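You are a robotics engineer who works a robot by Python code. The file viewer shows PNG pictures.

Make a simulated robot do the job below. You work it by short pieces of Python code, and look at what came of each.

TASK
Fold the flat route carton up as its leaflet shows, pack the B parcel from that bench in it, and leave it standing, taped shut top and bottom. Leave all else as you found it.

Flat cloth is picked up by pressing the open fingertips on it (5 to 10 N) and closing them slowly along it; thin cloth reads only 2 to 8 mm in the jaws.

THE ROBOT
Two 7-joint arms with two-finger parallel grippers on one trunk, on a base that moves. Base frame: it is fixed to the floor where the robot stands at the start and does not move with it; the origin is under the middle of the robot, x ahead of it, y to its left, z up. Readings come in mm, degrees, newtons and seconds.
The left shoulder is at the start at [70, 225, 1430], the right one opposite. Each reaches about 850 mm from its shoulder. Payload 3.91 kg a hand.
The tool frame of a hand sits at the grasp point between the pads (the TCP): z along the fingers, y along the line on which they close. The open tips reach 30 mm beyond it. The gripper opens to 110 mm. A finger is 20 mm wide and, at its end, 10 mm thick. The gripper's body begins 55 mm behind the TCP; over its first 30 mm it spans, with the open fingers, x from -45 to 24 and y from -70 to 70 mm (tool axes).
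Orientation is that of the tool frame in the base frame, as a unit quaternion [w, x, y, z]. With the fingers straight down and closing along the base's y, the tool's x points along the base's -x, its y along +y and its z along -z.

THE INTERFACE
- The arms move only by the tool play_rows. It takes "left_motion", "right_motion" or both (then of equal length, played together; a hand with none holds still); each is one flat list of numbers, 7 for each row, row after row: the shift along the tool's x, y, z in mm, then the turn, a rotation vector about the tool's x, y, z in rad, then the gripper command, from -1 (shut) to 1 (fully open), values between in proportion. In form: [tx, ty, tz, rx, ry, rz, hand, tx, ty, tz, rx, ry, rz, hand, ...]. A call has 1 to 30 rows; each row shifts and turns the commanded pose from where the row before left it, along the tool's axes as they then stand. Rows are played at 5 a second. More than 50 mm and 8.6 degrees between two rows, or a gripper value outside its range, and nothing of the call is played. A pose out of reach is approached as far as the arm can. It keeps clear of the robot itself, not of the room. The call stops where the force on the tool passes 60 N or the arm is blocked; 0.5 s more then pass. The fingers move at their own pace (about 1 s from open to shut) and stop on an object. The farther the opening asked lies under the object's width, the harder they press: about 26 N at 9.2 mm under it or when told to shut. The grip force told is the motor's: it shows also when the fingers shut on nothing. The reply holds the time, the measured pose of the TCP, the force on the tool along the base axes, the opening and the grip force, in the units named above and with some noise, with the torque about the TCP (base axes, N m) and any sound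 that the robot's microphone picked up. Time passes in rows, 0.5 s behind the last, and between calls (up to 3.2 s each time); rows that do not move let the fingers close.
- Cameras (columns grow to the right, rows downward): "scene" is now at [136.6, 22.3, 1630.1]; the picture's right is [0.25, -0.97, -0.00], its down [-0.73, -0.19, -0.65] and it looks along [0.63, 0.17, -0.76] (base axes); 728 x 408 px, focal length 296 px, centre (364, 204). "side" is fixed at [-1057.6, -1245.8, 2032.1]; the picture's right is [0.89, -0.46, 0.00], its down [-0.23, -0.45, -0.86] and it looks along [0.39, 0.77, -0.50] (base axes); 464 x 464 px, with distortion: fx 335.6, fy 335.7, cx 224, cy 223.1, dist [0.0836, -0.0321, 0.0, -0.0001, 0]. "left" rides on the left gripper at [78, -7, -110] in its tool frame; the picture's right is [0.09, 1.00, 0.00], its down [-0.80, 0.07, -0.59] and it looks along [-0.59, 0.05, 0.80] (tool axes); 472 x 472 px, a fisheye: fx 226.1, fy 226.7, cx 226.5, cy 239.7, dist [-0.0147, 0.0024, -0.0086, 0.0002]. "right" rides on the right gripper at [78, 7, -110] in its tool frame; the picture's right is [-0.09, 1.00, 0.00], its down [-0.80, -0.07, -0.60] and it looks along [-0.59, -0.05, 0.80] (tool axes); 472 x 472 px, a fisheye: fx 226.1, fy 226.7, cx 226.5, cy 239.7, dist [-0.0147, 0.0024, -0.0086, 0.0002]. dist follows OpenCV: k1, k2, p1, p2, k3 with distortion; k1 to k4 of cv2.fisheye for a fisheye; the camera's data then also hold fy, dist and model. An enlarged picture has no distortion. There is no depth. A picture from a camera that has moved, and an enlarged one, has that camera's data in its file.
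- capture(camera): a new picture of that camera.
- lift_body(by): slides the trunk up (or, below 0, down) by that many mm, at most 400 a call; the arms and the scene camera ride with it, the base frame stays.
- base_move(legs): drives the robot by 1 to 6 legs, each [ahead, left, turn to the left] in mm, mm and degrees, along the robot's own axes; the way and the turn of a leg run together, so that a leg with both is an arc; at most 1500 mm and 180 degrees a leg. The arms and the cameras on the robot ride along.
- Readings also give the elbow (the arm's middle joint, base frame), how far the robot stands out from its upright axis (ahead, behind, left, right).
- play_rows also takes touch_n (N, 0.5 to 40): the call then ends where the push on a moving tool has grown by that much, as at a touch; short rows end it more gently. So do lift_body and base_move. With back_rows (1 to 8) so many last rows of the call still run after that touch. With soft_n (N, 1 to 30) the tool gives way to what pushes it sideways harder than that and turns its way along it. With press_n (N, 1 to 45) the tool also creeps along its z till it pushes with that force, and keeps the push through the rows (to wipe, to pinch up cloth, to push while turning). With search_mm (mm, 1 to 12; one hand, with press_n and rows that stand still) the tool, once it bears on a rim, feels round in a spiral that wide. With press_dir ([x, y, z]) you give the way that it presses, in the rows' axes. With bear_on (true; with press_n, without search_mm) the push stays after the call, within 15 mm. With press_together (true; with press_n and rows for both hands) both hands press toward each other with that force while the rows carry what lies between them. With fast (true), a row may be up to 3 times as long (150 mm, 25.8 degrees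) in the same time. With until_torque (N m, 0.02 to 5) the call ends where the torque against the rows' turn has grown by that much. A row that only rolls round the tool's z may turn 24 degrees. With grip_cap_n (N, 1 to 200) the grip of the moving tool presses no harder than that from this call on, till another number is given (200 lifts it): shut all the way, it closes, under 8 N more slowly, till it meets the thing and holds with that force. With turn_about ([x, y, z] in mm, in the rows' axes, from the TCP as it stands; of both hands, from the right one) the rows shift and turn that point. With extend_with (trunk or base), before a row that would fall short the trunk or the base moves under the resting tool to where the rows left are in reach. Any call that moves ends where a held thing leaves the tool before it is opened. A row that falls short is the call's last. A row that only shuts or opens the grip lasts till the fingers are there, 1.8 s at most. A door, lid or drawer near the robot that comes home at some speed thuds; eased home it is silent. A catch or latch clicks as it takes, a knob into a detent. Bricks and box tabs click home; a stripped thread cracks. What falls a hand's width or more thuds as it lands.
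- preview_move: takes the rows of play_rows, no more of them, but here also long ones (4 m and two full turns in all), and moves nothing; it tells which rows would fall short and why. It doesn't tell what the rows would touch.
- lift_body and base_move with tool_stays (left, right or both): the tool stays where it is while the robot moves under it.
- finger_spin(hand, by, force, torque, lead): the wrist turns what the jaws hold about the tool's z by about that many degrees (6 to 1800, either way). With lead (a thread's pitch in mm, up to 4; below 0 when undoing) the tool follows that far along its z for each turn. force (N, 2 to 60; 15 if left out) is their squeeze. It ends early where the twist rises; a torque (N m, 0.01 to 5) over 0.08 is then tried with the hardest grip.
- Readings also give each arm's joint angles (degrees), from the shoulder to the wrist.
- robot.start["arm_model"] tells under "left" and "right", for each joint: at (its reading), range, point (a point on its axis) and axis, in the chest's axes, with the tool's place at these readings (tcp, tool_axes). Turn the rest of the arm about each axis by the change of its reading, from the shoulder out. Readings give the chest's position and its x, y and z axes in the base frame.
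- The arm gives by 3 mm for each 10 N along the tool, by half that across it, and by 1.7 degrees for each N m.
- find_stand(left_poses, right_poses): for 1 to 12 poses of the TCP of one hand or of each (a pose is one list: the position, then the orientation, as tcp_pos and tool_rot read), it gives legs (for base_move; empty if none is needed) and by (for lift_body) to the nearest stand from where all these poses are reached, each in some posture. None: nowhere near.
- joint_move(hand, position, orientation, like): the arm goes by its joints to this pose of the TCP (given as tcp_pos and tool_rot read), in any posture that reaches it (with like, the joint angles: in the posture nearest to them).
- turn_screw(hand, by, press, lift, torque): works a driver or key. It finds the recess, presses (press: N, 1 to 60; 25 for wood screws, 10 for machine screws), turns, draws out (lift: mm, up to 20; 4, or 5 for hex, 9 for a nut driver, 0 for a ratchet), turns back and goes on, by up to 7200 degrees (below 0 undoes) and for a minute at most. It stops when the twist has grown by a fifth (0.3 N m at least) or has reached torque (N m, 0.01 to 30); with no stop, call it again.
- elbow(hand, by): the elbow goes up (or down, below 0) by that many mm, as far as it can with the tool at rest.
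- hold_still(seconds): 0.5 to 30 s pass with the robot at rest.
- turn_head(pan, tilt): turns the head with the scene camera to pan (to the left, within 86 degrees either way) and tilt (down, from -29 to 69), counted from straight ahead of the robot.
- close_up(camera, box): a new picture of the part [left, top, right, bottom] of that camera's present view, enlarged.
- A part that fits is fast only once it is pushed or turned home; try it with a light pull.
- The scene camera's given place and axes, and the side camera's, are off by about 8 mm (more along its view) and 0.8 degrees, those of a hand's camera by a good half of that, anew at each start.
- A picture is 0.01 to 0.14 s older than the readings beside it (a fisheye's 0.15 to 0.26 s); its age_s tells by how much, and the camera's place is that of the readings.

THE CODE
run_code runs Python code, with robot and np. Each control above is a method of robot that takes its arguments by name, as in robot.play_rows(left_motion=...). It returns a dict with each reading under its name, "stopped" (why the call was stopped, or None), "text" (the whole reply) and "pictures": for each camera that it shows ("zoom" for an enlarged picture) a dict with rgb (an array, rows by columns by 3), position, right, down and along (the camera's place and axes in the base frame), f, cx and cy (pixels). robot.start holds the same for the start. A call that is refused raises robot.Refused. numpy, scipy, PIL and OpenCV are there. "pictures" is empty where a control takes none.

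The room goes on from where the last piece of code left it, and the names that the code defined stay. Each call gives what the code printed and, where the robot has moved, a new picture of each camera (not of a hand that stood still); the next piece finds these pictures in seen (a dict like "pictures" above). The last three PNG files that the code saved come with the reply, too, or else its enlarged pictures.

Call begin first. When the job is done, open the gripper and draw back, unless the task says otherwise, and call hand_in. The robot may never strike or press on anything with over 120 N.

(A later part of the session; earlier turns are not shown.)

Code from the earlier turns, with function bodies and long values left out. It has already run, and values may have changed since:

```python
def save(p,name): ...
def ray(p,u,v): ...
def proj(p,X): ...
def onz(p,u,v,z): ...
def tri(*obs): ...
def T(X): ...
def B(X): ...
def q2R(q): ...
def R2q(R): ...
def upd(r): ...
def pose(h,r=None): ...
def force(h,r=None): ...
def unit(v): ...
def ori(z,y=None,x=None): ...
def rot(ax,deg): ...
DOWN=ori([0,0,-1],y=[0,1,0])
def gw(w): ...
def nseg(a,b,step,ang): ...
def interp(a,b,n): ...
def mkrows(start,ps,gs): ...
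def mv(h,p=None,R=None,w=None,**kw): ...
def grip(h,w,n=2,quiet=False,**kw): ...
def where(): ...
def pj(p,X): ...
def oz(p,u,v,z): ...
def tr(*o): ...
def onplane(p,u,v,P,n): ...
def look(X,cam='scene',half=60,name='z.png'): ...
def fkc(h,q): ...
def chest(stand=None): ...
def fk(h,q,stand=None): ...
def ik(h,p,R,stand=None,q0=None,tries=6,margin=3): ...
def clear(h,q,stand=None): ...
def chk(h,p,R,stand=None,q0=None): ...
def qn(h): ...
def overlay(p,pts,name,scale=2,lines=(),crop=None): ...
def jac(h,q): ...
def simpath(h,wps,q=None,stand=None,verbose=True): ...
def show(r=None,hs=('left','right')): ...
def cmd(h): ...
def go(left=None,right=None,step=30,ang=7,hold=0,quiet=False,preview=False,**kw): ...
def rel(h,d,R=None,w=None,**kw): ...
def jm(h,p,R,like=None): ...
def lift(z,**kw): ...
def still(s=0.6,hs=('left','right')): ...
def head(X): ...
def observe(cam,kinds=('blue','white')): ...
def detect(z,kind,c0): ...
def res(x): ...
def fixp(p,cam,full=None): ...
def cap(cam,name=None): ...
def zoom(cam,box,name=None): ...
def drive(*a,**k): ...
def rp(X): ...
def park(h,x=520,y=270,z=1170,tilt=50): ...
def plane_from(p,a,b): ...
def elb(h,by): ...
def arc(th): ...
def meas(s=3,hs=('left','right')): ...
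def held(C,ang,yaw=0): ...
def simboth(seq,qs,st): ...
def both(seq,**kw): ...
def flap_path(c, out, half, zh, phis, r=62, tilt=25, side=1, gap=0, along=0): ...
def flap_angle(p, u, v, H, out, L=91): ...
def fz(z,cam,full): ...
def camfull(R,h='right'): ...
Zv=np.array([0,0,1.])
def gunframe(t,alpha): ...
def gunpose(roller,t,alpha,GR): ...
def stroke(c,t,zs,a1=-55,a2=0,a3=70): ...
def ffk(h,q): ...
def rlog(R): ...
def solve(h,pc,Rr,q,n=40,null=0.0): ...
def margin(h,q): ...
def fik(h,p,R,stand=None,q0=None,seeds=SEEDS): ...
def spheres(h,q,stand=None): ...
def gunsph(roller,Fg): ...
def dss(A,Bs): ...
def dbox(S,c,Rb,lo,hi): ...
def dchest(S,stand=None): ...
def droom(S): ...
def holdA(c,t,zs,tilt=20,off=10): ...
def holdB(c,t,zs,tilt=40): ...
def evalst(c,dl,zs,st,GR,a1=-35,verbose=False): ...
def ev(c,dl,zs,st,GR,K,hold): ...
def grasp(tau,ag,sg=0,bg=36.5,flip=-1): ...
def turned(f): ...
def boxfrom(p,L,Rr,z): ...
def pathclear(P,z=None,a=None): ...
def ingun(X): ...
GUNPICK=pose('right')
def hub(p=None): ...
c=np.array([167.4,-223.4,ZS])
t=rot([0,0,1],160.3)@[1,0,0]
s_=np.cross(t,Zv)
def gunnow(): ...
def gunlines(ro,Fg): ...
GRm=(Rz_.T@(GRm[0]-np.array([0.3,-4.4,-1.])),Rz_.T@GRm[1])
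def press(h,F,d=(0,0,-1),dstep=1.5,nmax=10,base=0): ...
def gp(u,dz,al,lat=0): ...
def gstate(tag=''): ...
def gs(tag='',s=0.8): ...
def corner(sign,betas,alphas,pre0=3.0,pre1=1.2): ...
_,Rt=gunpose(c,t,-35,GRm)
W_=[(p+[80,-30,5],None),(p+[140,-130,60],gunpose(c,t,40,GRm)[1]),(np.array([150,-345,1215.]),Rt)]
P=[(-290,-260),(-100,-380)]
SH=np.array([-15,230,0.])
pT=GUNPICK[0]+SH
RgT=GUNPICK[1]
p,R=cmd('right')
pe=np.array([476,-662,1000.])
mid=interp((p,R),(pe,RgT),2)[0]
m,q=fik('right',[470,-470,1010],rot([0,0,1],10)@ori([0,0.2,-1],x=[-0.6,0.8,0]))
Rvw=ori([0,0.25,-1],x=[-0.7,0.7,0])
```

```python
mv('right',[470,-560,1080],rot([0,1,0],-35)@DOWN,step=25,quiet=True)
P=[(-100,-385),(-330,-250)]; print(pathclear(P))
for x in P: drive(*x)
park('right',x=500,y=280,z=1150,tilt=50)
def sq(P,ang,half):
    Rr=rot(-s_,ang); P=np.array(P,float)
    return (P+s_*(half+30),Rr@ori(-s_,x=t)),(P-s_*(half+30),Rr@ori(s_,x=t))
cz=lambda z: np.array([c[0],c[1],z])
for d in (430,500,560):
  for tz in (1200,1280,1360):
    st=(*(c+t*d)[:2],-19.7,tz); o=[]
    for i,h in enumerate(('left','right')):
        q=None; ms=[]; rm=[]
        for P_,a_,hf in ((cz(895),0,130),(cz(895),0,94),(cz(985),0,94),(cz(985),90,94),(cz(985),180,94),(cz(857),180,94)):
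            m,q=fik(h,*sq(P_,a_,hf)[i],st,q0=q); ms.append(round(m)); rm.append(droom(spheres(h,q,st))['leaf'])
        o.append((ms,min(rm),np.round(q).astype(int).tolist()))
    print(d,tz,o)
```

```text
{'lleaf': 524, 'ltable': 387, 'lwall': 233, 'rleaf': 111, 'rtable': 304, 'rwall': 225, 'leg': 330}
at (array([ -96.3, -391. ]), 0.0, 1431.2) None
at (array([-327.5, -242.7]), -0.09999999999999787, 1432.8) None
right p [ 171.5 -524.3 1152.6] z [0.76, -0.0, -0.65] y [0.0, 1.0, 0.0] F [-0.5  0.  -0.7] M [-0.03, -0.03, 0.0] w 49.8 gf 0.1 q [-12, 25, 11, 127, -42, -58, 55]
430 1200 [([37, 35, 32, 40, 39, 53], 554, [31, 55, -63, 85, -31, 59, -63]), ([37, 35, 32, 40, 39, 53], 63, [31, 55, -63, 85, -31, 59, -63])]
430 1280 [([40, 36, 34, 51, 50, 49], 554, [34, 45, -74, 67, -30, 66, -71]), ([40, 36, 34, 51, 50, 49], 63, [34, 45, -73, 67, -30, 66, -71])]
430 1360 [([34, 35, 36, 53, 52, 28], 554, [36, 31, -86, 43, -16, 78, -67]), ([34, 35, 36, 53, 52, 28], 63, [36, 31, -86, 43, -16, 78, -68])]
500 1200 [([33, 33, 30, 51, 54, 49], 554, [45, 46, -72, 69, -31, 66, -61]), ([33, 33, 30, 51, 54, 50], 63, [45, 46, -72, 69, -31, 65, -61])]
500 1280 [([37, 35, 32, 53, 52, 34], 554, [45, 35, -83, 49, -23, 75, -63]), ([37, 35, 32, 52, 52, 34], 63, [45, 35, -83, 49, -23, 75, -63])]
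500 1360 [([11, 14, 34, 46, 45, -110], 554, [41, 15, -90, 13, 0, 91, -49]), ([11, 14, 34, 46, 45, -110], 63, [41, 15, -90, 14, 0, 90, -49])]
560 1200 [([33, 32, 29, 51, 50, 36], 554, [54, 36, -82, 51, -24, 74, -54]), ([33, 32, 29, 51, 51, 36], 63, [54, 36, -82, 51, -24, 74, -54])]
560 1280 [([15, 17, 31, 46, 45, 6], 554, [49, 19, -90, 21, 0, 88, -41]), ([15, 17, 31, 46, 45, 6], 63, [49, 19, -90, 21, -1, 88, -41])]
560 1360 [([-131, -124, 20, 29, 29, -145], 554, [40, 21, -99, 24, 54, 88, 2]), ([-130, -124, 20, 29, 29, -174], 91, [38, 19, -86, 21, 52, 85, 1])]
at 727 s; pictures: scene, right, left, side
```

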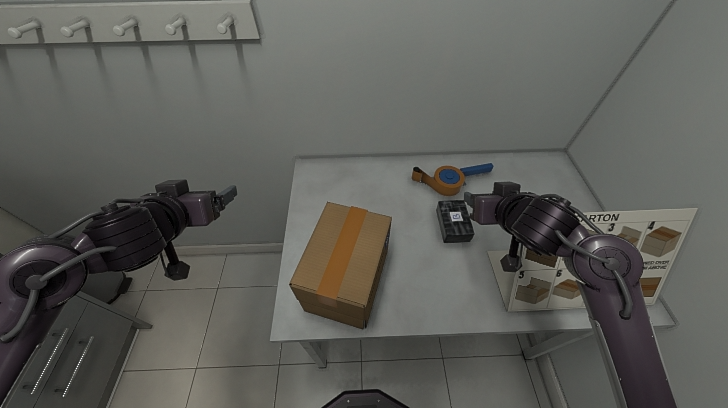

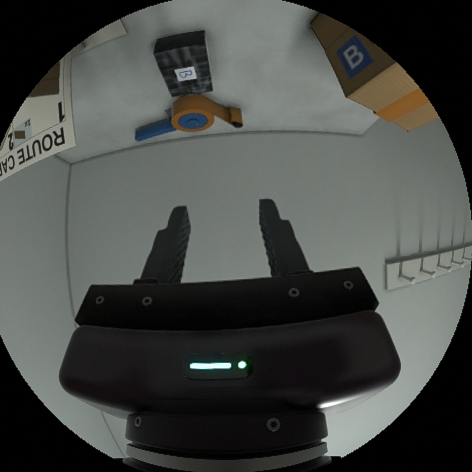

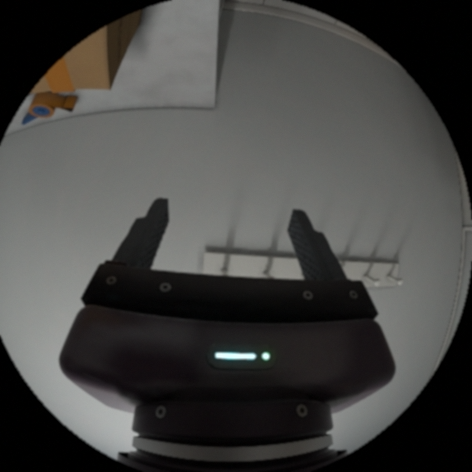

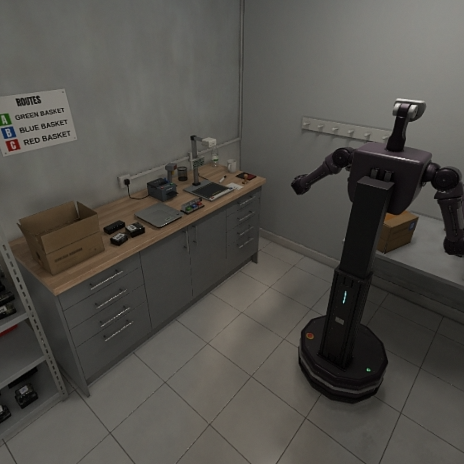

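```python
tb=look(c,half=80,name='a.png')
def sq(P,ang,half):
    Rr=rot(-s_,ang+55); P=np.array(P,float)
    return (P+s_*(half+30),Rr@ori(-s_,x=t)),(P-s_*(half+30),Rr@ori(s_,x=t))
xy=(c+t*480)[:2]; drive(-340,-80,-19.7); 
H=sq(cz(1075),0,125); offs=np.array([*(where()[0]-xy),0])
for i,h in enumerate(('left','right')):
    m,q=fik(h,H[i][0]+offs,H[i][1],q0=[40,45,-72,70,-30,66,60]); print(m,q); jm(h,H[i][0]+offs,H[i][1],like=q)
print(pathclear([xy]))
drive(*xy); head(cz(900))
go(left=(*sq(cz(1075),0,125)[0],36),right=(*sq(cz(1075),0,125)[1],36),hold=3)
```

```text
at (array([-340.8,  -85.1]), -19.4, 1431.6) None
46.149426654489346 [ 42.2  48.2 -70.5  67.4 -37.9  68.5  56.3]
left p [ 163.6 -101.8 1074.8] z [-0.33, -0.94, -0.0] y [0.77, -0.27, -0.57] F [-0.  -0.6  0.3] M [0.01, -0.0, 0.0] w 89.8 gf 0.1 q [40, 48, -66, 69, -43, 66, 53]
46.39681868717501 [ 41.2  49.  -69.5  68.2 -37.6  68.1  56.5]
right p [  58.  -394.  1077.2] z [0.34, 0.94, -0.0] y [-0.77, 0.28, 0.57] F [ 0.3 -0.   1. ] M [-0.03, 0.01, 0.0] w 49.8 gf 0.1 q [40, 50, -67, 70, -40, 67, 54]
{'lleaf': 559, 'ltable': 209, 'lwall': 363, 'rleaf': 129, 'rtable': 206, 'rwall': 490, 'leg': 329}
at (array([-283.2,  -61.8]), -19.5, 1432.4) None
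left p [ 219.7  -77.1 1074.4] z [-0.34, -0.94, -0.0] y [0.77, -0.27, -0.58] F [-0.4  0.2 -0.3] M [-0.01, 0.0, -0.02] w 35.5 gf 0.1 q [41, 49, -68, 69, -39, 67, 56]
right p [ 115.  -370.2 1074.9] z [0.34, 0.94, -0.0] y [-0.77, 0.28, 0.57] F [ 0.7 -0.1  0.6] M [0.01, -0.02, 0.0] w 35.9 gf 0.0 q [40, 50, -67, 70, -40, 67, 55]
at 743 s; pictures: scene, right, left, side, a.png
```

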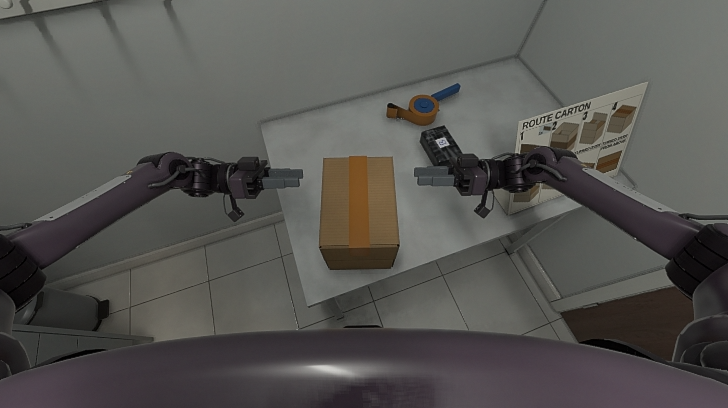

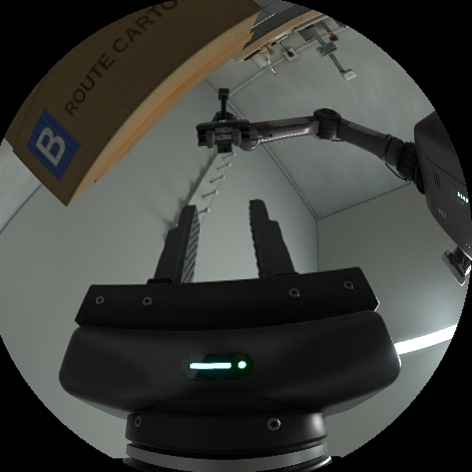

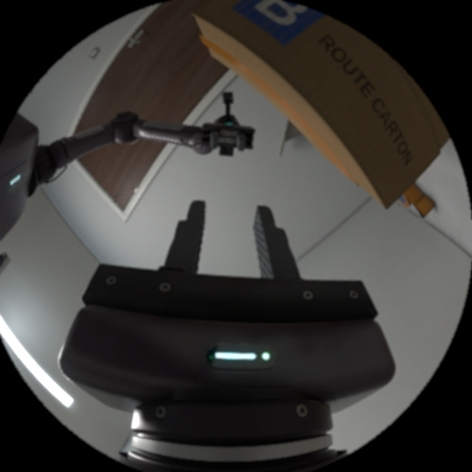

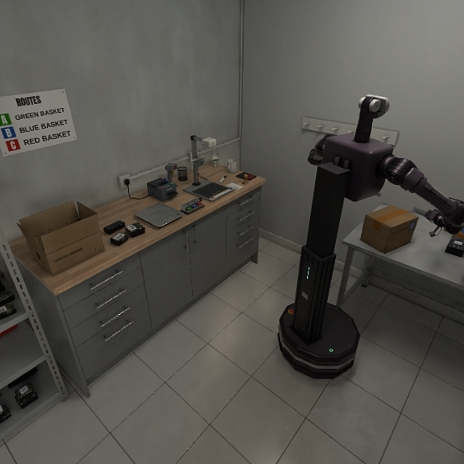

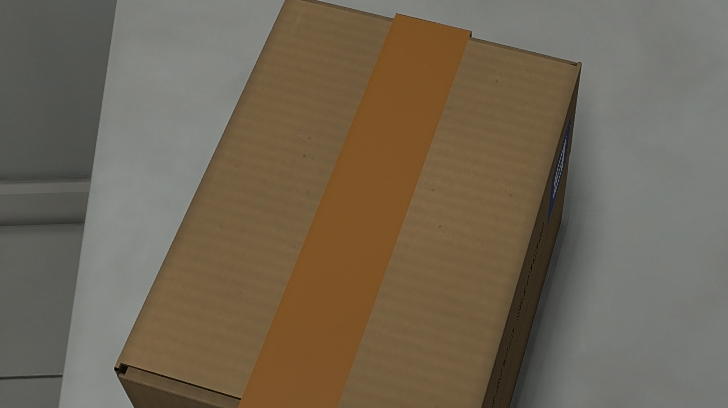

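```python
tb=look(c,half=100,name='a.png')
overlay(tb,[c+t*128.5*i+s_*94*j-Zv*2 for i in (-1,1) for j in (-1,1)],'a.png',scale=1)
lift(1432-165); upd(robot.hold_still(seconds=0.5))
H=sq(cz(899),0,104); go(left=H[0],right=H[1],step=8,hold=2)
hf=[104.,104.]
for k in range(12):
    fl,fr=force('left')@s_,-force('right')@s_
    if min(fl,fr)>9: break
    hf=[hf[0]-(4 if hf[0]>97 else 1),hf[1]-(4 if hf[1]>97 else 1)]
    go(left=sq(cz(899),0,hf[0])[0],right=sq(cz(899),0,hf[1])[1],step=2,quiet=True); upd(robot.hold_still(seconds=0.5)); print(hf,force('left')@s_,-force('right')@s_)
show()
```

```text
at (array([-283.6,  -61.9]), -19.5, 1269.8) None
left p [213.2 -96.5 899.4] z [-0.34, -0.94, 0.01] y [0.77, -0.28, -0.57] F [-0.5 -0.4 -0.2] M [-0.0, -0.01, -0.01] w 35.5 gf 0.1 q [40, 46, -68, 68, -38, 66, 55]
right p [ 120.1 -349.4  899.7] z [0.34, 0.94, 0.01] y [-0.77, 0.28, 0.57] F [ 0.  -0.8  0.2] M [0.0, 0.0, -0.01] w 35.9 gf 0.0 q [38, 47, -66, 69, -40, 65, 54]
[100.0, 100.0] -0.5088662276229134 -0.20448862006335825
[96.0, 96.0] 0.20448862006335825 0.2949563174176267
[95.0, 95.0] -0.3373521230563049 0.5899126348352534
[94.0, 94.0] 0.2949563174176267 0.3854240147718952
[93.0, 93.0] 2.887359347247784 2.3690718294829423
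[92.0, 92.0] 3.8438534165710756 4.761696884320705
[91.0, 91.0] 6.669008936890377 6.6737195819613415
[90.0, 90.0] 7.967565774340938 7.825280981206062
[89.0, 89.0] 10.96423539922685 10.750325489021561
left p [ 211.  -107.3  898.9] z [-0.33, -0.94, 0.0] y [0.78, -0.27, -0.57] F [ 4.7 10.   1.3] M [-0.0, 0.02, 0.02] w 35.2 gf 0.0 q [39, 45, -67, 69, -38, 64, 55]
right p [ 127.  -339.7  899.8] z [0.34, 0.94, 0.01] y [-0.77, 0.28, 0.57] F [-4.9 -9.7  0.6] M [0.05, -0.03, 0.21] w 35.9 gf 0.3 q [38, 46, -66, 69, -40, 64, 54]
at 758 s; pictures: scene, right, left, side, a.png
```

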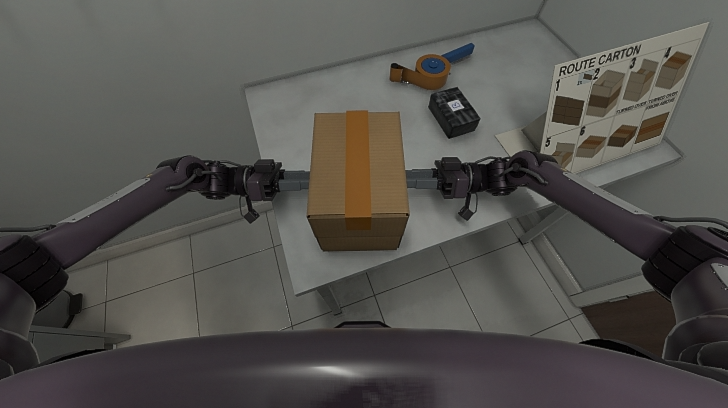

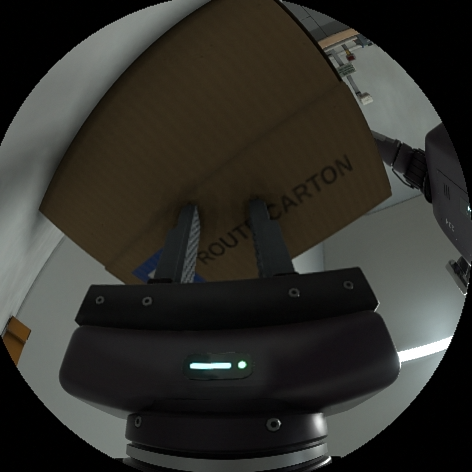

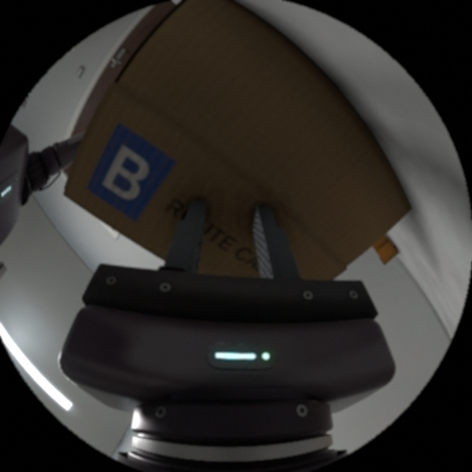

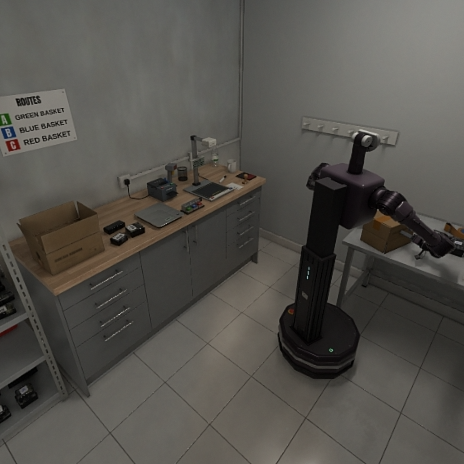

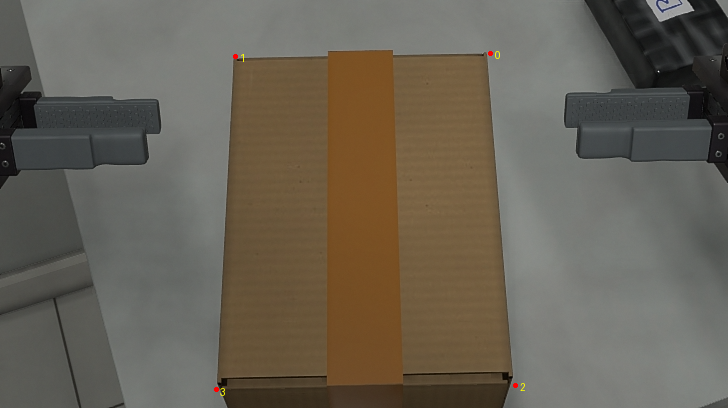

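```python
HF=88.
def sqgo(seq,**kw):
    r=go(left=[sq(cz(z),a,HF)[0] for z,a in seq],right=[sq(cz(z),a,HF)[1] for z,a in seq],quiet=True,hold=2,**kw)
    fl,fr=force('left')@s_,-force('right')@s_; print(seq[-1],'squeeze %.1f %.1f'%(fl,fr),'Fz %.1f'%(force('left')[2]+force('right')[2]),np.round(qn('left')).astype(int).tolist(),np.round(qn('right')).astype(int).tolist()); return (not r['bad']) and min(fl,fr)>6
for i,h in enumerate(('left','right')): simpath(h,[sq(cz(z),a,HF)[i] for z,a in ((978,0),(978,60),(978,120),(978,180),(853,180))])
ok=sqgo([(899,0),(915,0)],step=4) and sqgo([(978,0)],step=8)
for a in (30,60,90):
    if ok: ok=sqgo([(978,a)],ang=4)
tb=look(cz(1050),half=120,name='a.png')
```

```text
sim left err 0.1 q [46, 40, -97, 59, 15, 71, -89] elb [  76.9  237.2 1101.4] {'leaf': 515, 'table': -5, 'wall': 346} lim [103, 63, 48, 57, 44, 44, 83]
sim right err 0.1 q [46, 41, -95, 60, 13, 71, -90] elb [-195.5 -524.3 1101.6] {'leaf': 92, 'table': -5, 'wall': 465} lim [102, 64, 50, 58, 43, 44, 82]
(915, 0) squeeze 10.9 11.2 Fz -0.7 [38, 47, -65, 72, -38, 62, 57] [37, 47, -63, 72, -40, 62, 55]
(978, 0) squeeze 11.7 11.8 Fz 0.1 [36, 52, -56, 84, -40, 58, 64] [34, 53, -53, 84, -41, 57, 63]
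(978, 30) squeeze 11.1 12.1 Fz -1.0 [39, 54, -62, 85, -32, 59, 39] [38, 54, -60, 85, -34, 59, 38]
(978, 60) squeeze 11.2 11.5 Fz -1.1 [42, 56, -68, 86, -24, 60, 14] [42, 57, -68, 86, -24, 60, 14]
(978, 90) squeeze 10.2 10.0 Fz -1.1 [46, 57, -75, 86, -17, 60, -11] [45, 58, -74, 87, -16, 60, -11]
at 768 s; pictures: scene, right, left, side, a.png
```

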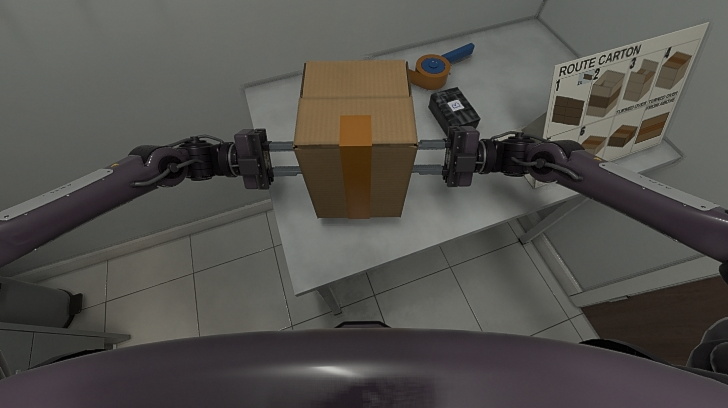

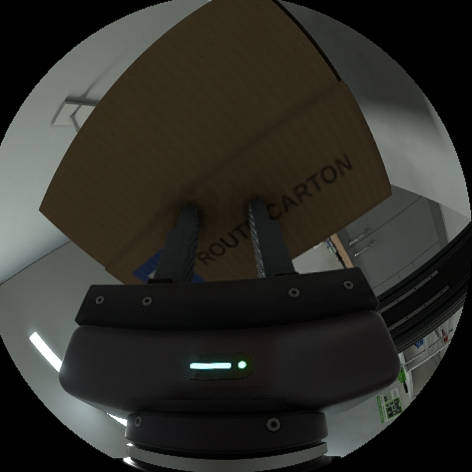

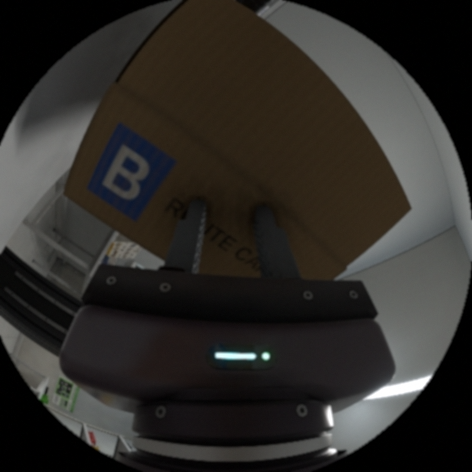

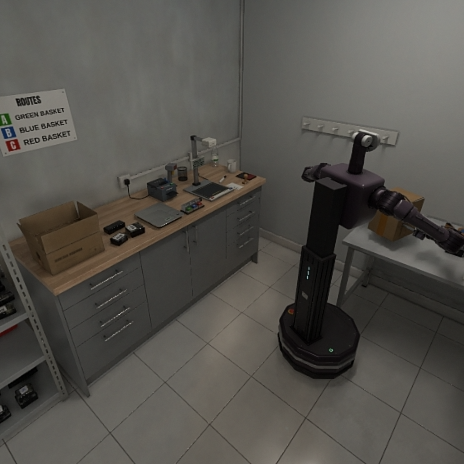

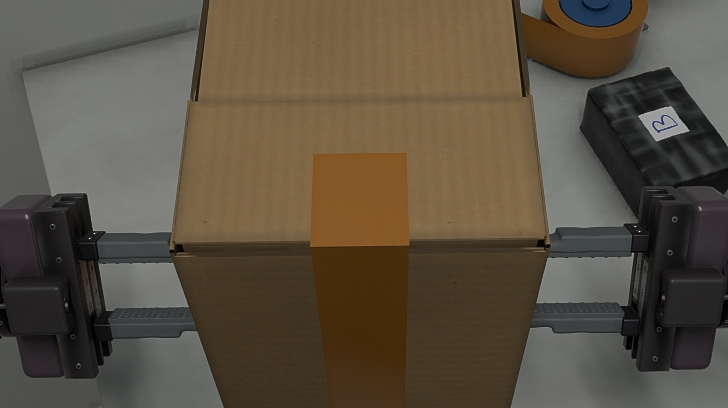

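```python
HF=87.5
for a in (120,150,180):
    if ok: ok=sqgo([(978,a)],ang=4)
if ok: ok=sqgo([(900,180)],step=8) and sqgo([(862,180)],step=5)
meas(1.5)
tb=look(cz(900),half=120,name='a.png')
```

```text
(978, 120) squeeze 12.4 12.3 Fz -0.5 [52, 58, -85, 87, -6, 61, -34] [49, 58, -81, 88, -9, 60, -36]
(978, 150) squeeze 12.0 11.5 Fz -1.5 [55, 58, -91, 87, 2, 61, -60] [53, 59, -87, 88, -2, 60, -62]
(978, 180) squeeze 12.6 12.8 Fz -2.2 [59, 58, -98, 87, 9, 61, -85] [57, 59, -94, 88, 5, 60, -88]
(900, 180) squeeze 13.1 12.9 Fz -1.0 [52, 49, -98, 72, 12, 66, -88] [50, 50, -95, 73, 8, 66, -91]
(862, 180) squeeze 12.6 11.8 Fz -1.3 [48, 43, -97, 64, 14, 70, -89] [46, 44, -94, 65, 10, 69, -93]
   left [ 210.1 -107.6  861.9] F [4.92, 11.93, 0.1] M [-0.075, -0.023, -0.16]
   right [ 127.6 -339.9  862.8] F [-4.84, -11.74, 0.4] M [0.106, -0.033, 0.17]
at 781 s; pictures: scene, right, left, side, a.png
```

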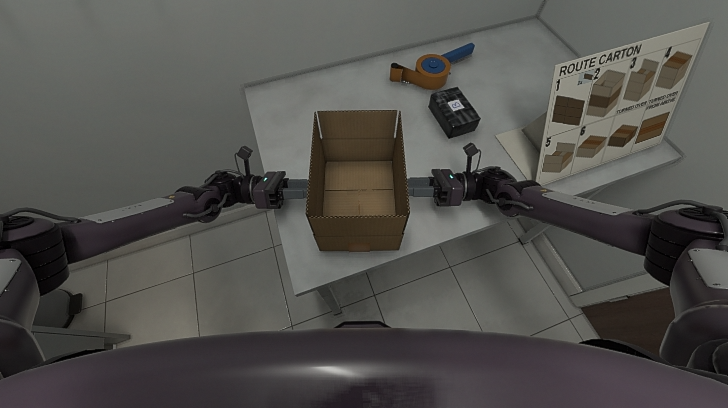

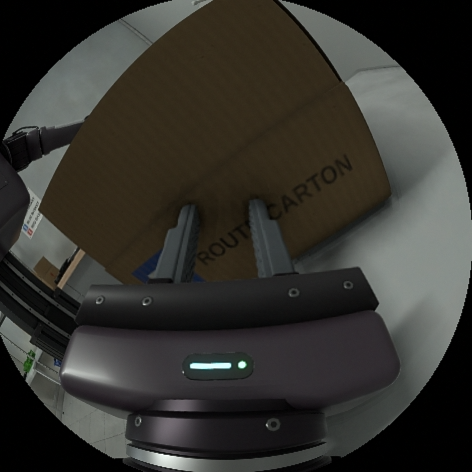

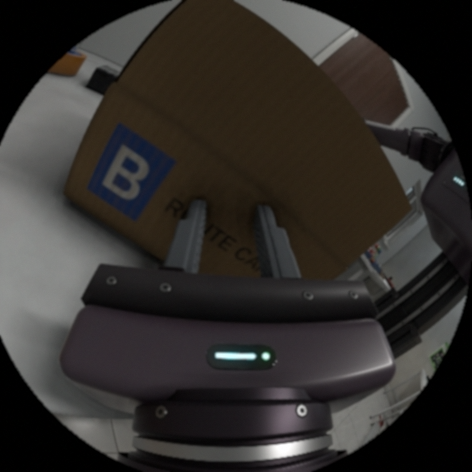

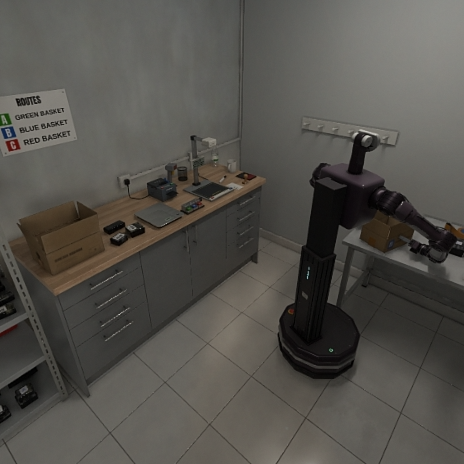

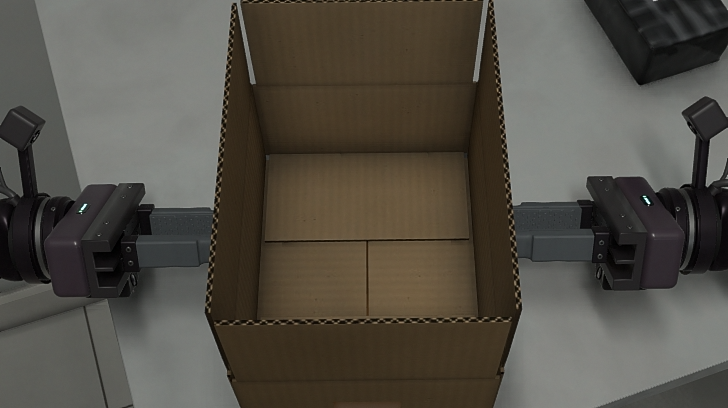

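```python
for z in (857,855,853.5,852,850.5):
    sqgo([(z,180)],step=2); upd(robot.hold_still(seconds=0.8)); fz_=force('left')[2]+force('right')[2]; print(z,fz_)
    if fz_>1.5: break
z+=0.5
go(left=[sq(cz(z),180,100)[0],sq(cz(z+10),180,120)[0]],right=[sq(cz(z),180,100)[1],sq(cz(z+10),180,120)[1]],step=3,quiet=True)
lift(1430)
head(cz(880)); tb=look(cz(900),half=100,name='a.png'); show()
```

```text
(857, 180) squeeze 12.9 12.3 Fz -0.5 [47, 43, -97, 62, 14, 70, -90] [46, 44, -94, 63, 10, 70, -93]
857 -1.9999999999999998
(855, 180) squeeze 13.4 14.2 Fz -1.4 [47, 42, -96, 62, 14, 70, -90] [46, 43, -94, 63, 10, 70, -93]
855 -1.5999999999999996
(853.5, 180) squeeze 13.4 13.2 Fz 3.6 [47, 42, -96, 61, 14, 71, -90] [46, 43, -94, 62, 10, 70, -93]
853.5 2.8
at (array([-283.6,  -61.9]), -19.5, 1425.3) None
left p [ 217.9  -82.5 1024.4] z [-0.34, -0.94, 0.0] y [-0.77, 0.28, 0.57] F [-0.7  0.2  0.1] M [-0.04, -0.01, -0.02] w 35.5 gf 0.0 q [47, 46, -97, 63, 15, 72, -88]
right p [ 118.2 -364.7 1024.7] z [0.34, 0.94, 0.0] y [0.77, -0.28, -0.57] F [ 0.1  0.2 -0.2] M [-0.04, -0.01, 0.0] w 35.9 gf 0.1 q [46, 47, -94, 64, 10, 72, -92]
at 792 s; pictures: scene, right, left, side, a.png
```

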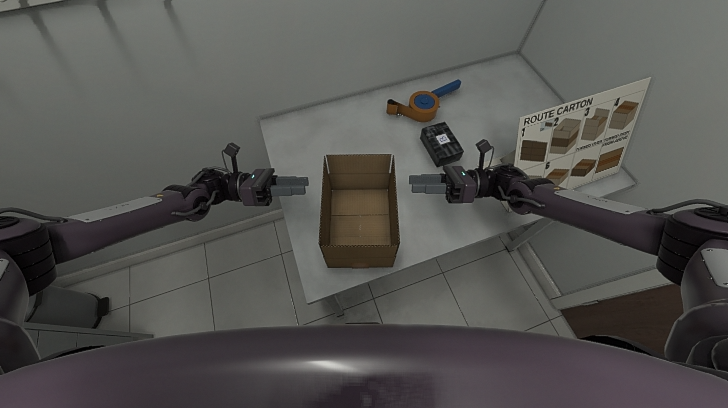

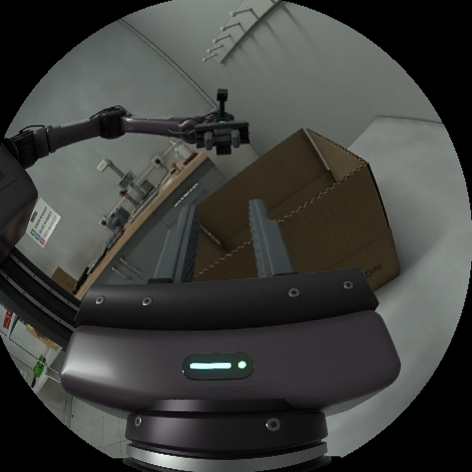

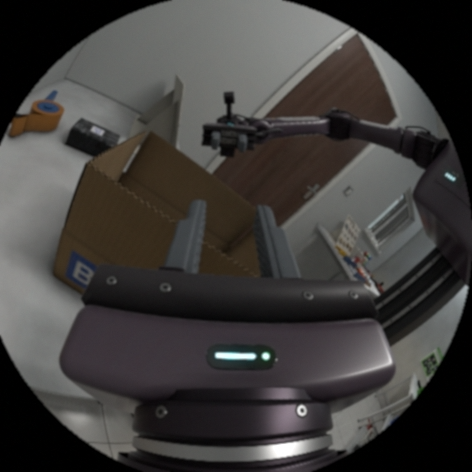

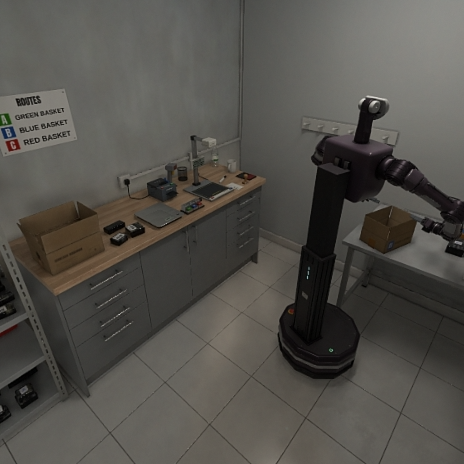

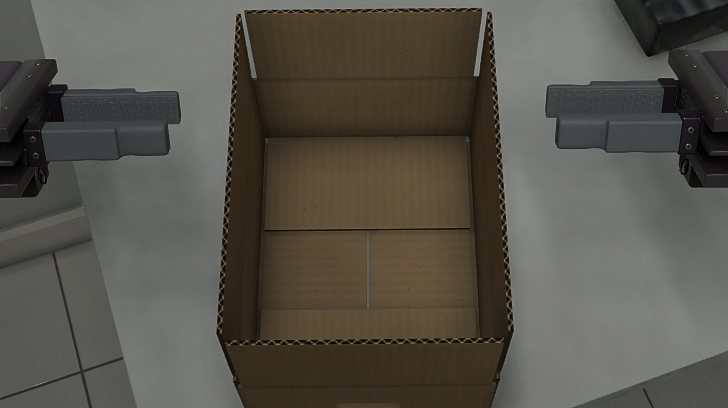

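```python
cB,tB,sB=boxfrom(tb,((238,15),(220,333)),((490,12),(511,327)),972)
for h,sg in (('left',1),('right',-1)): rel(h,s_*40*sg+[0,0,70],quiet=True)
drive(-330,-150,0)
park('left',x=500,y=280,z=1200,tilt=55)
pq=rp([500,-200,1060]); m,q=fik('right',pq,DOWN,q0=[15,15,-15,90,0,-100,10]); print(m,q)
rel('right',[0,0,60],quiet=True)
jm('right',pq,DOWN,like=q)
P=[(-250,-260),(-150,-370)]; print(pathclear(P))
```

```text
c [ 165.3 -223.3  972. ] t ang 160.0824183521283 len 243.1756471698353 241.9312323351641 width 183.19902065257503 181.57955282501106 shear 1.2171789668861481
at (array([-333.2, -146.4]), 0.20000000000000284, 1425.7) None
left p [ 165.8  135.6 1197.1] z [0.82, 0.01, -0.57] y [-0.01, 1.0, 0.0] F [-0.6 -0.3 -0.9] M [-0.04, 0.03, 0.01] w 35.5 gf 0.1 q [-12, 48, 9, 133, -42, -51, 78]
3.9046175179651073 [  14.8    4.8  -11.8   95.9   21.5 -111.1   -9.8]
Traceback (most recent call last):
  File "code122", line 8, in <module>
    jm('right',pq,DOWN,like=q)
    ~~^^^^^^^^^^^^^^^^^^^^^^^^
Refused: it found no way there; nothing moved
at 803 s; pictures: scene, right, left, side
```

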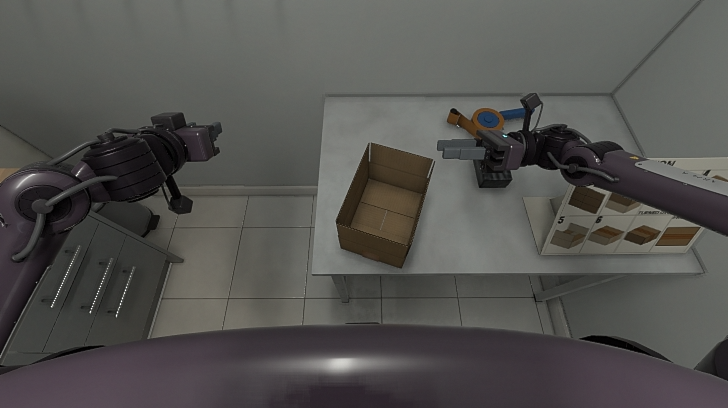

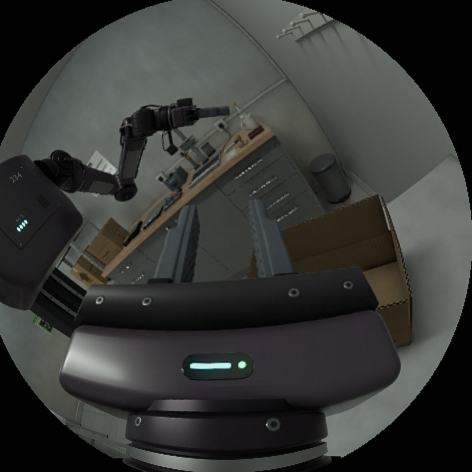

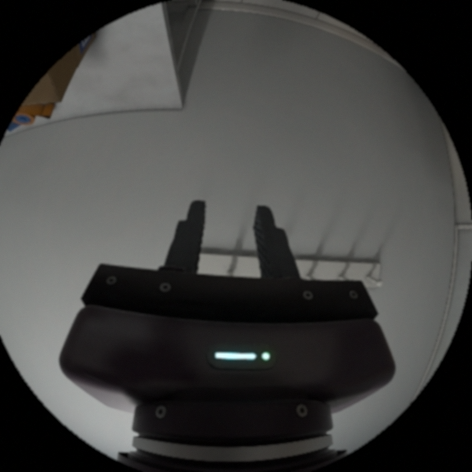

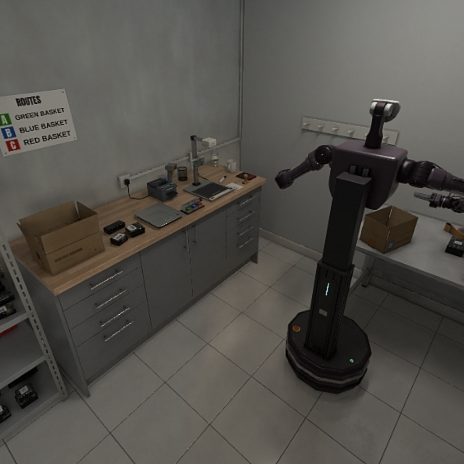

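```python
show(hs=('right',))
W_=[(rp([540,-260,1190]),rot([0,0,1],30)@rot([0,1,0],-70)@DOWN),(rp([540,-230,1130]),rot([0,1,0],-35)@DOWN)]
simpath('right',W_); r=go(right=W_,step=25,ang=7)
P=[(-250,-260),(-150,-370)]; w=pathclear(P); print(w)
if min(w.values())>30 and not r['bad']:
    for x in P: drive(*x)
    simpath('right',[([340,-580,920],DOWN),([340,-580,828],DOWN)])
```

```text
right p [ 148.  -338.7 1153.9] z [0.01, 1.0, 0.0] y [0.82, -0.0, -0.57] F [-0.   0.2 -0.3] M [0.01, 0.03, 0.0] w 35.9 gf 0.1 q [58, 65, -93, 86, 5, 69, -86]
sim right err 0.0 q [35, 49, -36, 109, -72, -50, 114] elb [-134.3 -589.7 1267.5] {'leaf': 116, 'table': 270, 'wall': 374} lim [68, 66, 58, 25, 12, 46, 58]
right p [ 206.5 -374.6 1126.8] z [0.58, -0.0, -0.82] y [0.0, 1.0, 0.0] F [ 1.  -0.4  0. ] M [0.0, 0.01, 0.0] w 35.9 gf 0.0 q [33, 49, -35, 111, -72, -51, 116]
{'lleaf': 533, 'ltable': 392, 'lwall': 349, 'rleaf': 127, 'rtable': 349, 'rwall': 257, 'leg': 349}
at (array([-250.1, -266. ]), 0.20000000000000284, 1426.9) None
at (array([-148.8, -368.6]), 0.20000000000000284, 1427.0) None
sim right err 0.0 q [36, 23, -53, 49, -58, -39, 88] elb [  94.  -697.6 1206.5] {'leaf': 30, 'table': -1, 'wall': 231} lim [99, 46, 94, 35, 6, 65, 56]
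at 814 s; pictures: scene, right, left, side
```

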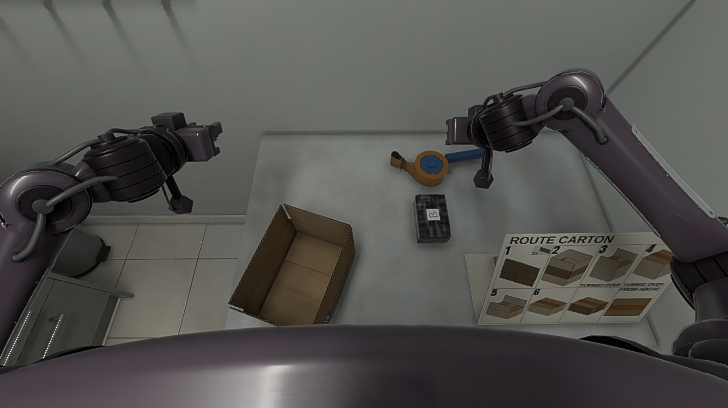

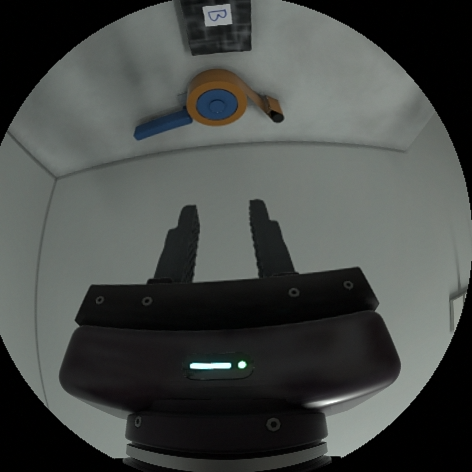

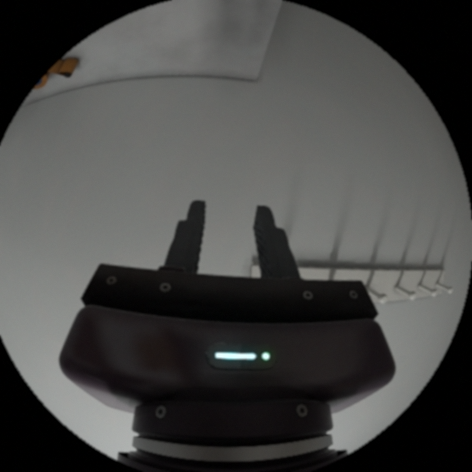

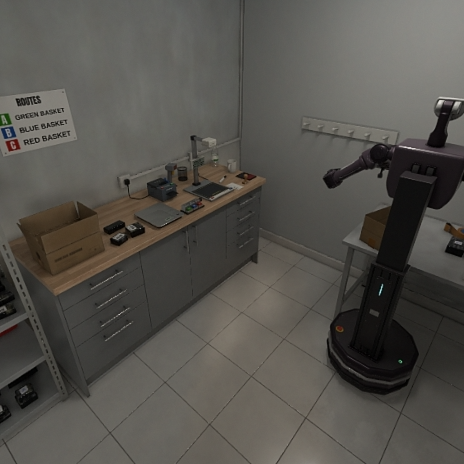

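```python
go(right=[([350,-580,1000],rot([0,1,0],-20)@DOWN,110)],step=25)
elb('right',-45)
simpath('right',[([340,-580,900],DOWN),([340,-580,828],DOWN)])
mv('right',[340,-580,895],DOWN,step=20,hold=3); print(droom(spheres('right',qn('right'))))
rq=cap('right'); overlay(rq,[np.array([337,-580,833.5])+[68*i,46*j,0] for i in(-1,1) for j in (-1,1)],'a.png')
```

```text
right p [ 350.1 -579.8 1001.7] z [0.35, -0.0, -0.94] y [0.0, 1.0, -0.0] F [-0.4 -0.9 -0.1] M [0.01, 0.03, -0.02] w 110.2 gf 0.0 q [28, 44, -42, 99, -68, -50, 110]
[  19.2 -757.5 1194.5]
right p [ 350.3 -580.3 1001.2] z [0.34, -0.0, -0.94] y [0.01, 1.0, -0.0] F [ 0.1 -0.  -0.1] M [-0.03, -0.01, -0.02] w 110.2 gf 0.0 q [18, 35, -26, 98, -72, -58, 101]
sim right err 0.0 q [30, 21, -39, 50, -56, -49, 78] elb [  73.6 -687.3 1187.2] {'leaf': 13, 'table': -1, 'wall': 289} lim [86, 44, 108, 48, 8, 57, 72]
right p [ 339.4 -579.2  895.6] z [0.0, -0.0, -1.0] y [-0.0, 1.0, -0.0] F [-0.6 -0.3  0.4] M [-0.0, -0.01, 0.0] w 110.2 gf 0.1 q [28, 24, -31, 66, -75, -55, 92]
{'leaf': 65, 'table': 124, 'wall': 306}
at 820 s; pictures: scene, right, side, a.png
```

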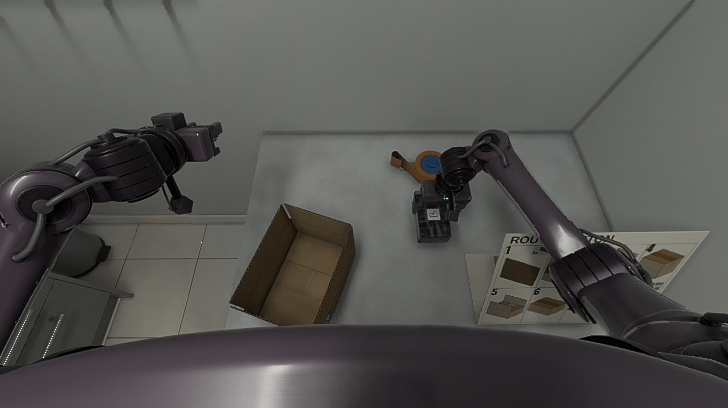

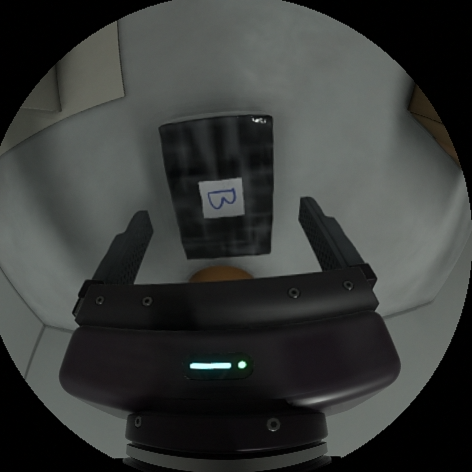

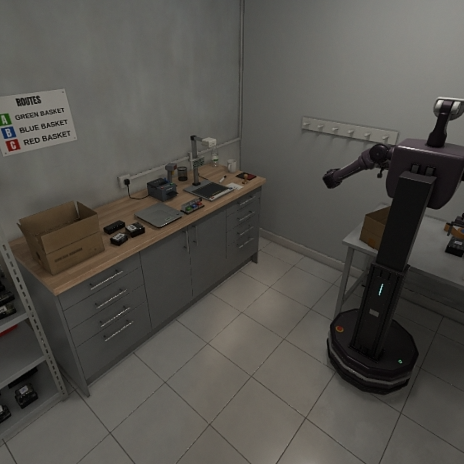

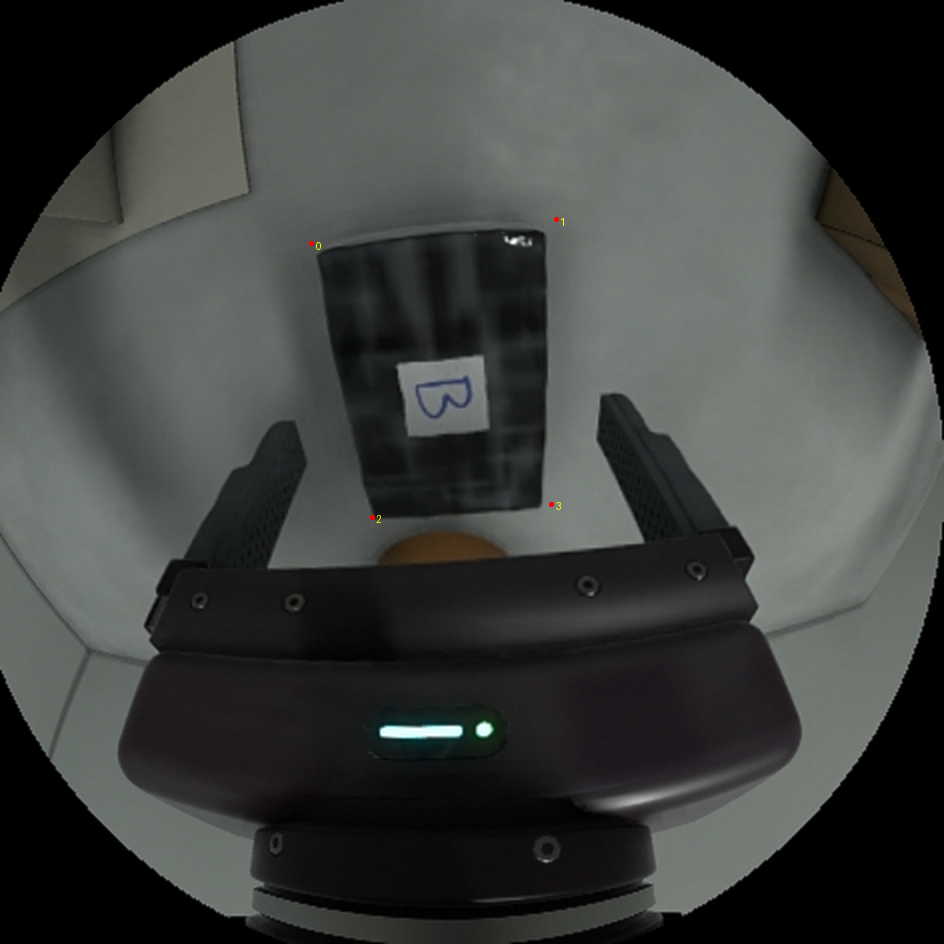

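```python
drive(-150,-325,tool_stays='right')
elb('right',-12)
q=simpath('right',[([339,-581,828],DOWN)]); cl=droom(spheres('right',q)); print(cl)
if cl['leaf']>25:
    mv('right',[339,-581,828],DOWN,step=10,hold=1)
    grip('right',0,n=3)
    rel('right',[0,0,80],step=15); meas(1,('right',))
```

```text
at (array([-148.7, -319.9]), -0.09999999999999787, 1428.2) None
[  51.3 -670.1 1186.1]
right p [ 339.6 -579.7  895.6] z [-0.0, -0.0, -1.0] y [-0.0, 1.0, -0.0] F [0.4 0.6 0.1] M [-0.0, -0.01, 0.0] w 110.2 gf 0.0 q [25, 26, -24, 65, -74, -56, 85]
sim right err 0.0 q [27, 23, -32, 50, -55, -49, 69] elb [  60.5 -653.7 1187.7] {'leaf': 11, 'table': -1, 'wall': 306} lim [91, 46, 115, 48, 15, 60, 91]
{'leaf': 25, 'table': 53, 'wall': 301}
at 823 s; pictures: scene, left, side
```

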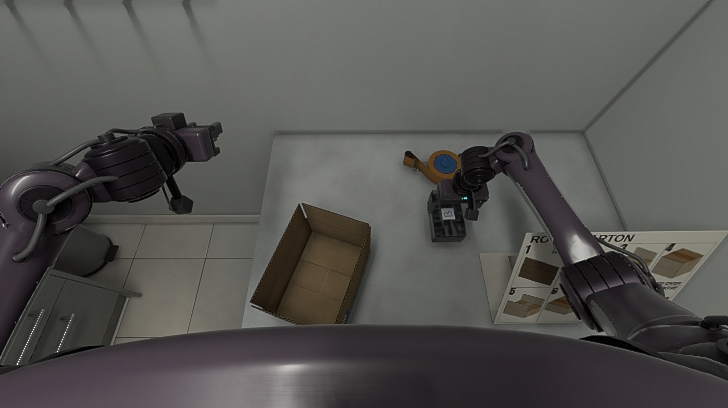

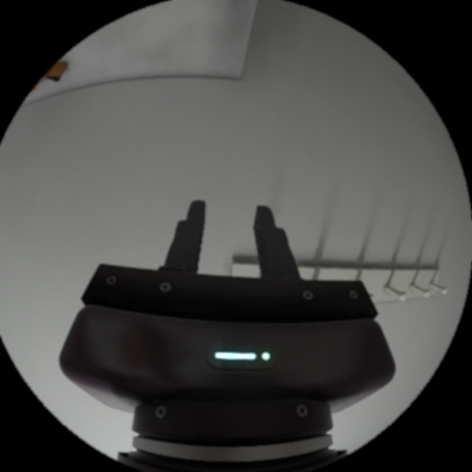

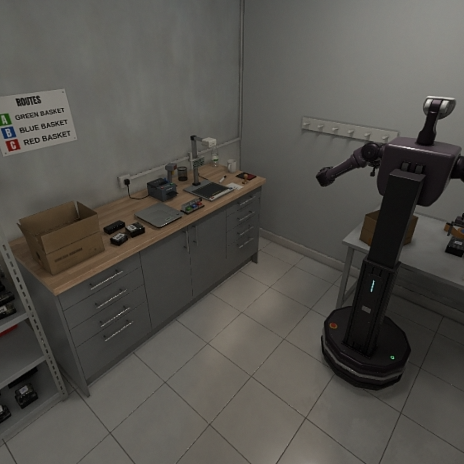

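```python
mv('right',[339,-581,860],DOWN,step=10,quiet=True); print(droom(spheres('right',qn('right'))))
mv('right',[339,-581,829],DOWN,step=8,hold=1); print(droom(spheres('right',qn('right'))))
grip('right',0,n=3)
rel('right',[0,0,80],step=15); meas(1,('right',))
Rin=rot([0,0,1],-19.9)@DOWN; pin=np.array([cB[0],cB[1],0])-tB*10
for st in ((-300,-60,0,1430),(-280,-100,0,1430),(-290,-60,-10,1430),(-320,-30,-15,1430)):
    print(st,[(round(m),np.round(q).astype(int).tolist()) for m,q in [fik('right',pin+[0,0,z],Rin,st) for z in (1045,940,835)]])
```

```text
{'leaf': 41, 'table': 88, 'wall': 307}
right p [ 340.8 -580.4  828.6] z [0.0, -0.0, -1.0] y [-0.0, 1.0, -0.0] F [1.  0.  0.3] M [-0.01, 0.01, -0.01] w 110.2 gf 0.1 q [26, 24, -31, 53, -56, -50, 71]
{'leaf': 25, 'table': 58, 'wall': 307}
right p [ 340.8 -580.8  828.9] z [0.0, 0.0, -1.0] y [-0.0, 1.0, 0.0] F [-0.5 -1.  -0.1] M [0.11, 0.09, 0.03] w 91.7 gf 26.4 q [26, 24, -31, 53, -57, -50, 71]
right p [ 337.5 -581.1  908.9] z [-0.0, 0.0, -1.0] y [-0.0, 1.0, 0.0] F [-0.4 -0.5 -3.6] M [0.0, 0.01, 0.02] w 91.7 gf 26.4 q [25, 26, -22, 67, -79, -58, 88]
   right [ 337.5 -580.9  908.6] F [-0.38, -0.92, -3.3] M [0.017, 0.015, 0.0]
(-300, -60, 0, 1430) [(8, [79, 37, -97, 91, -76, -9, 163]), (11, [6, -1, -11, 86, 11, -92, 19]), (27, [24, 15, -32, 56, -53, -58, 94])]
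(-280, -100, 0, 1430) [(5, [9, 5, -24, 102, 24, -110, 20]), (11, [4, -1, -18, 88, 18, -93, 20]), (24, [20, 12, -32, 60, -51, -63, 94])]
(-290, -60, -10, 1430) [(8, [80, 23, -99, 83, -76, -7, 160]), (8, [15, -4, -12, 75, -41, -91, 63]), (19, [31, 7, -42, 46, -50, -57, 90])]
(-320, -30, -15, 1430) [(8, [80, 14, -99, 68, -76, -4, 149]), (9, [29, -3, -17, 57, -54, -83, 75]), (9, [37, -3, -34, 29, -36, -58, 66])]
at 830 s; pictures: scene, right, side
```

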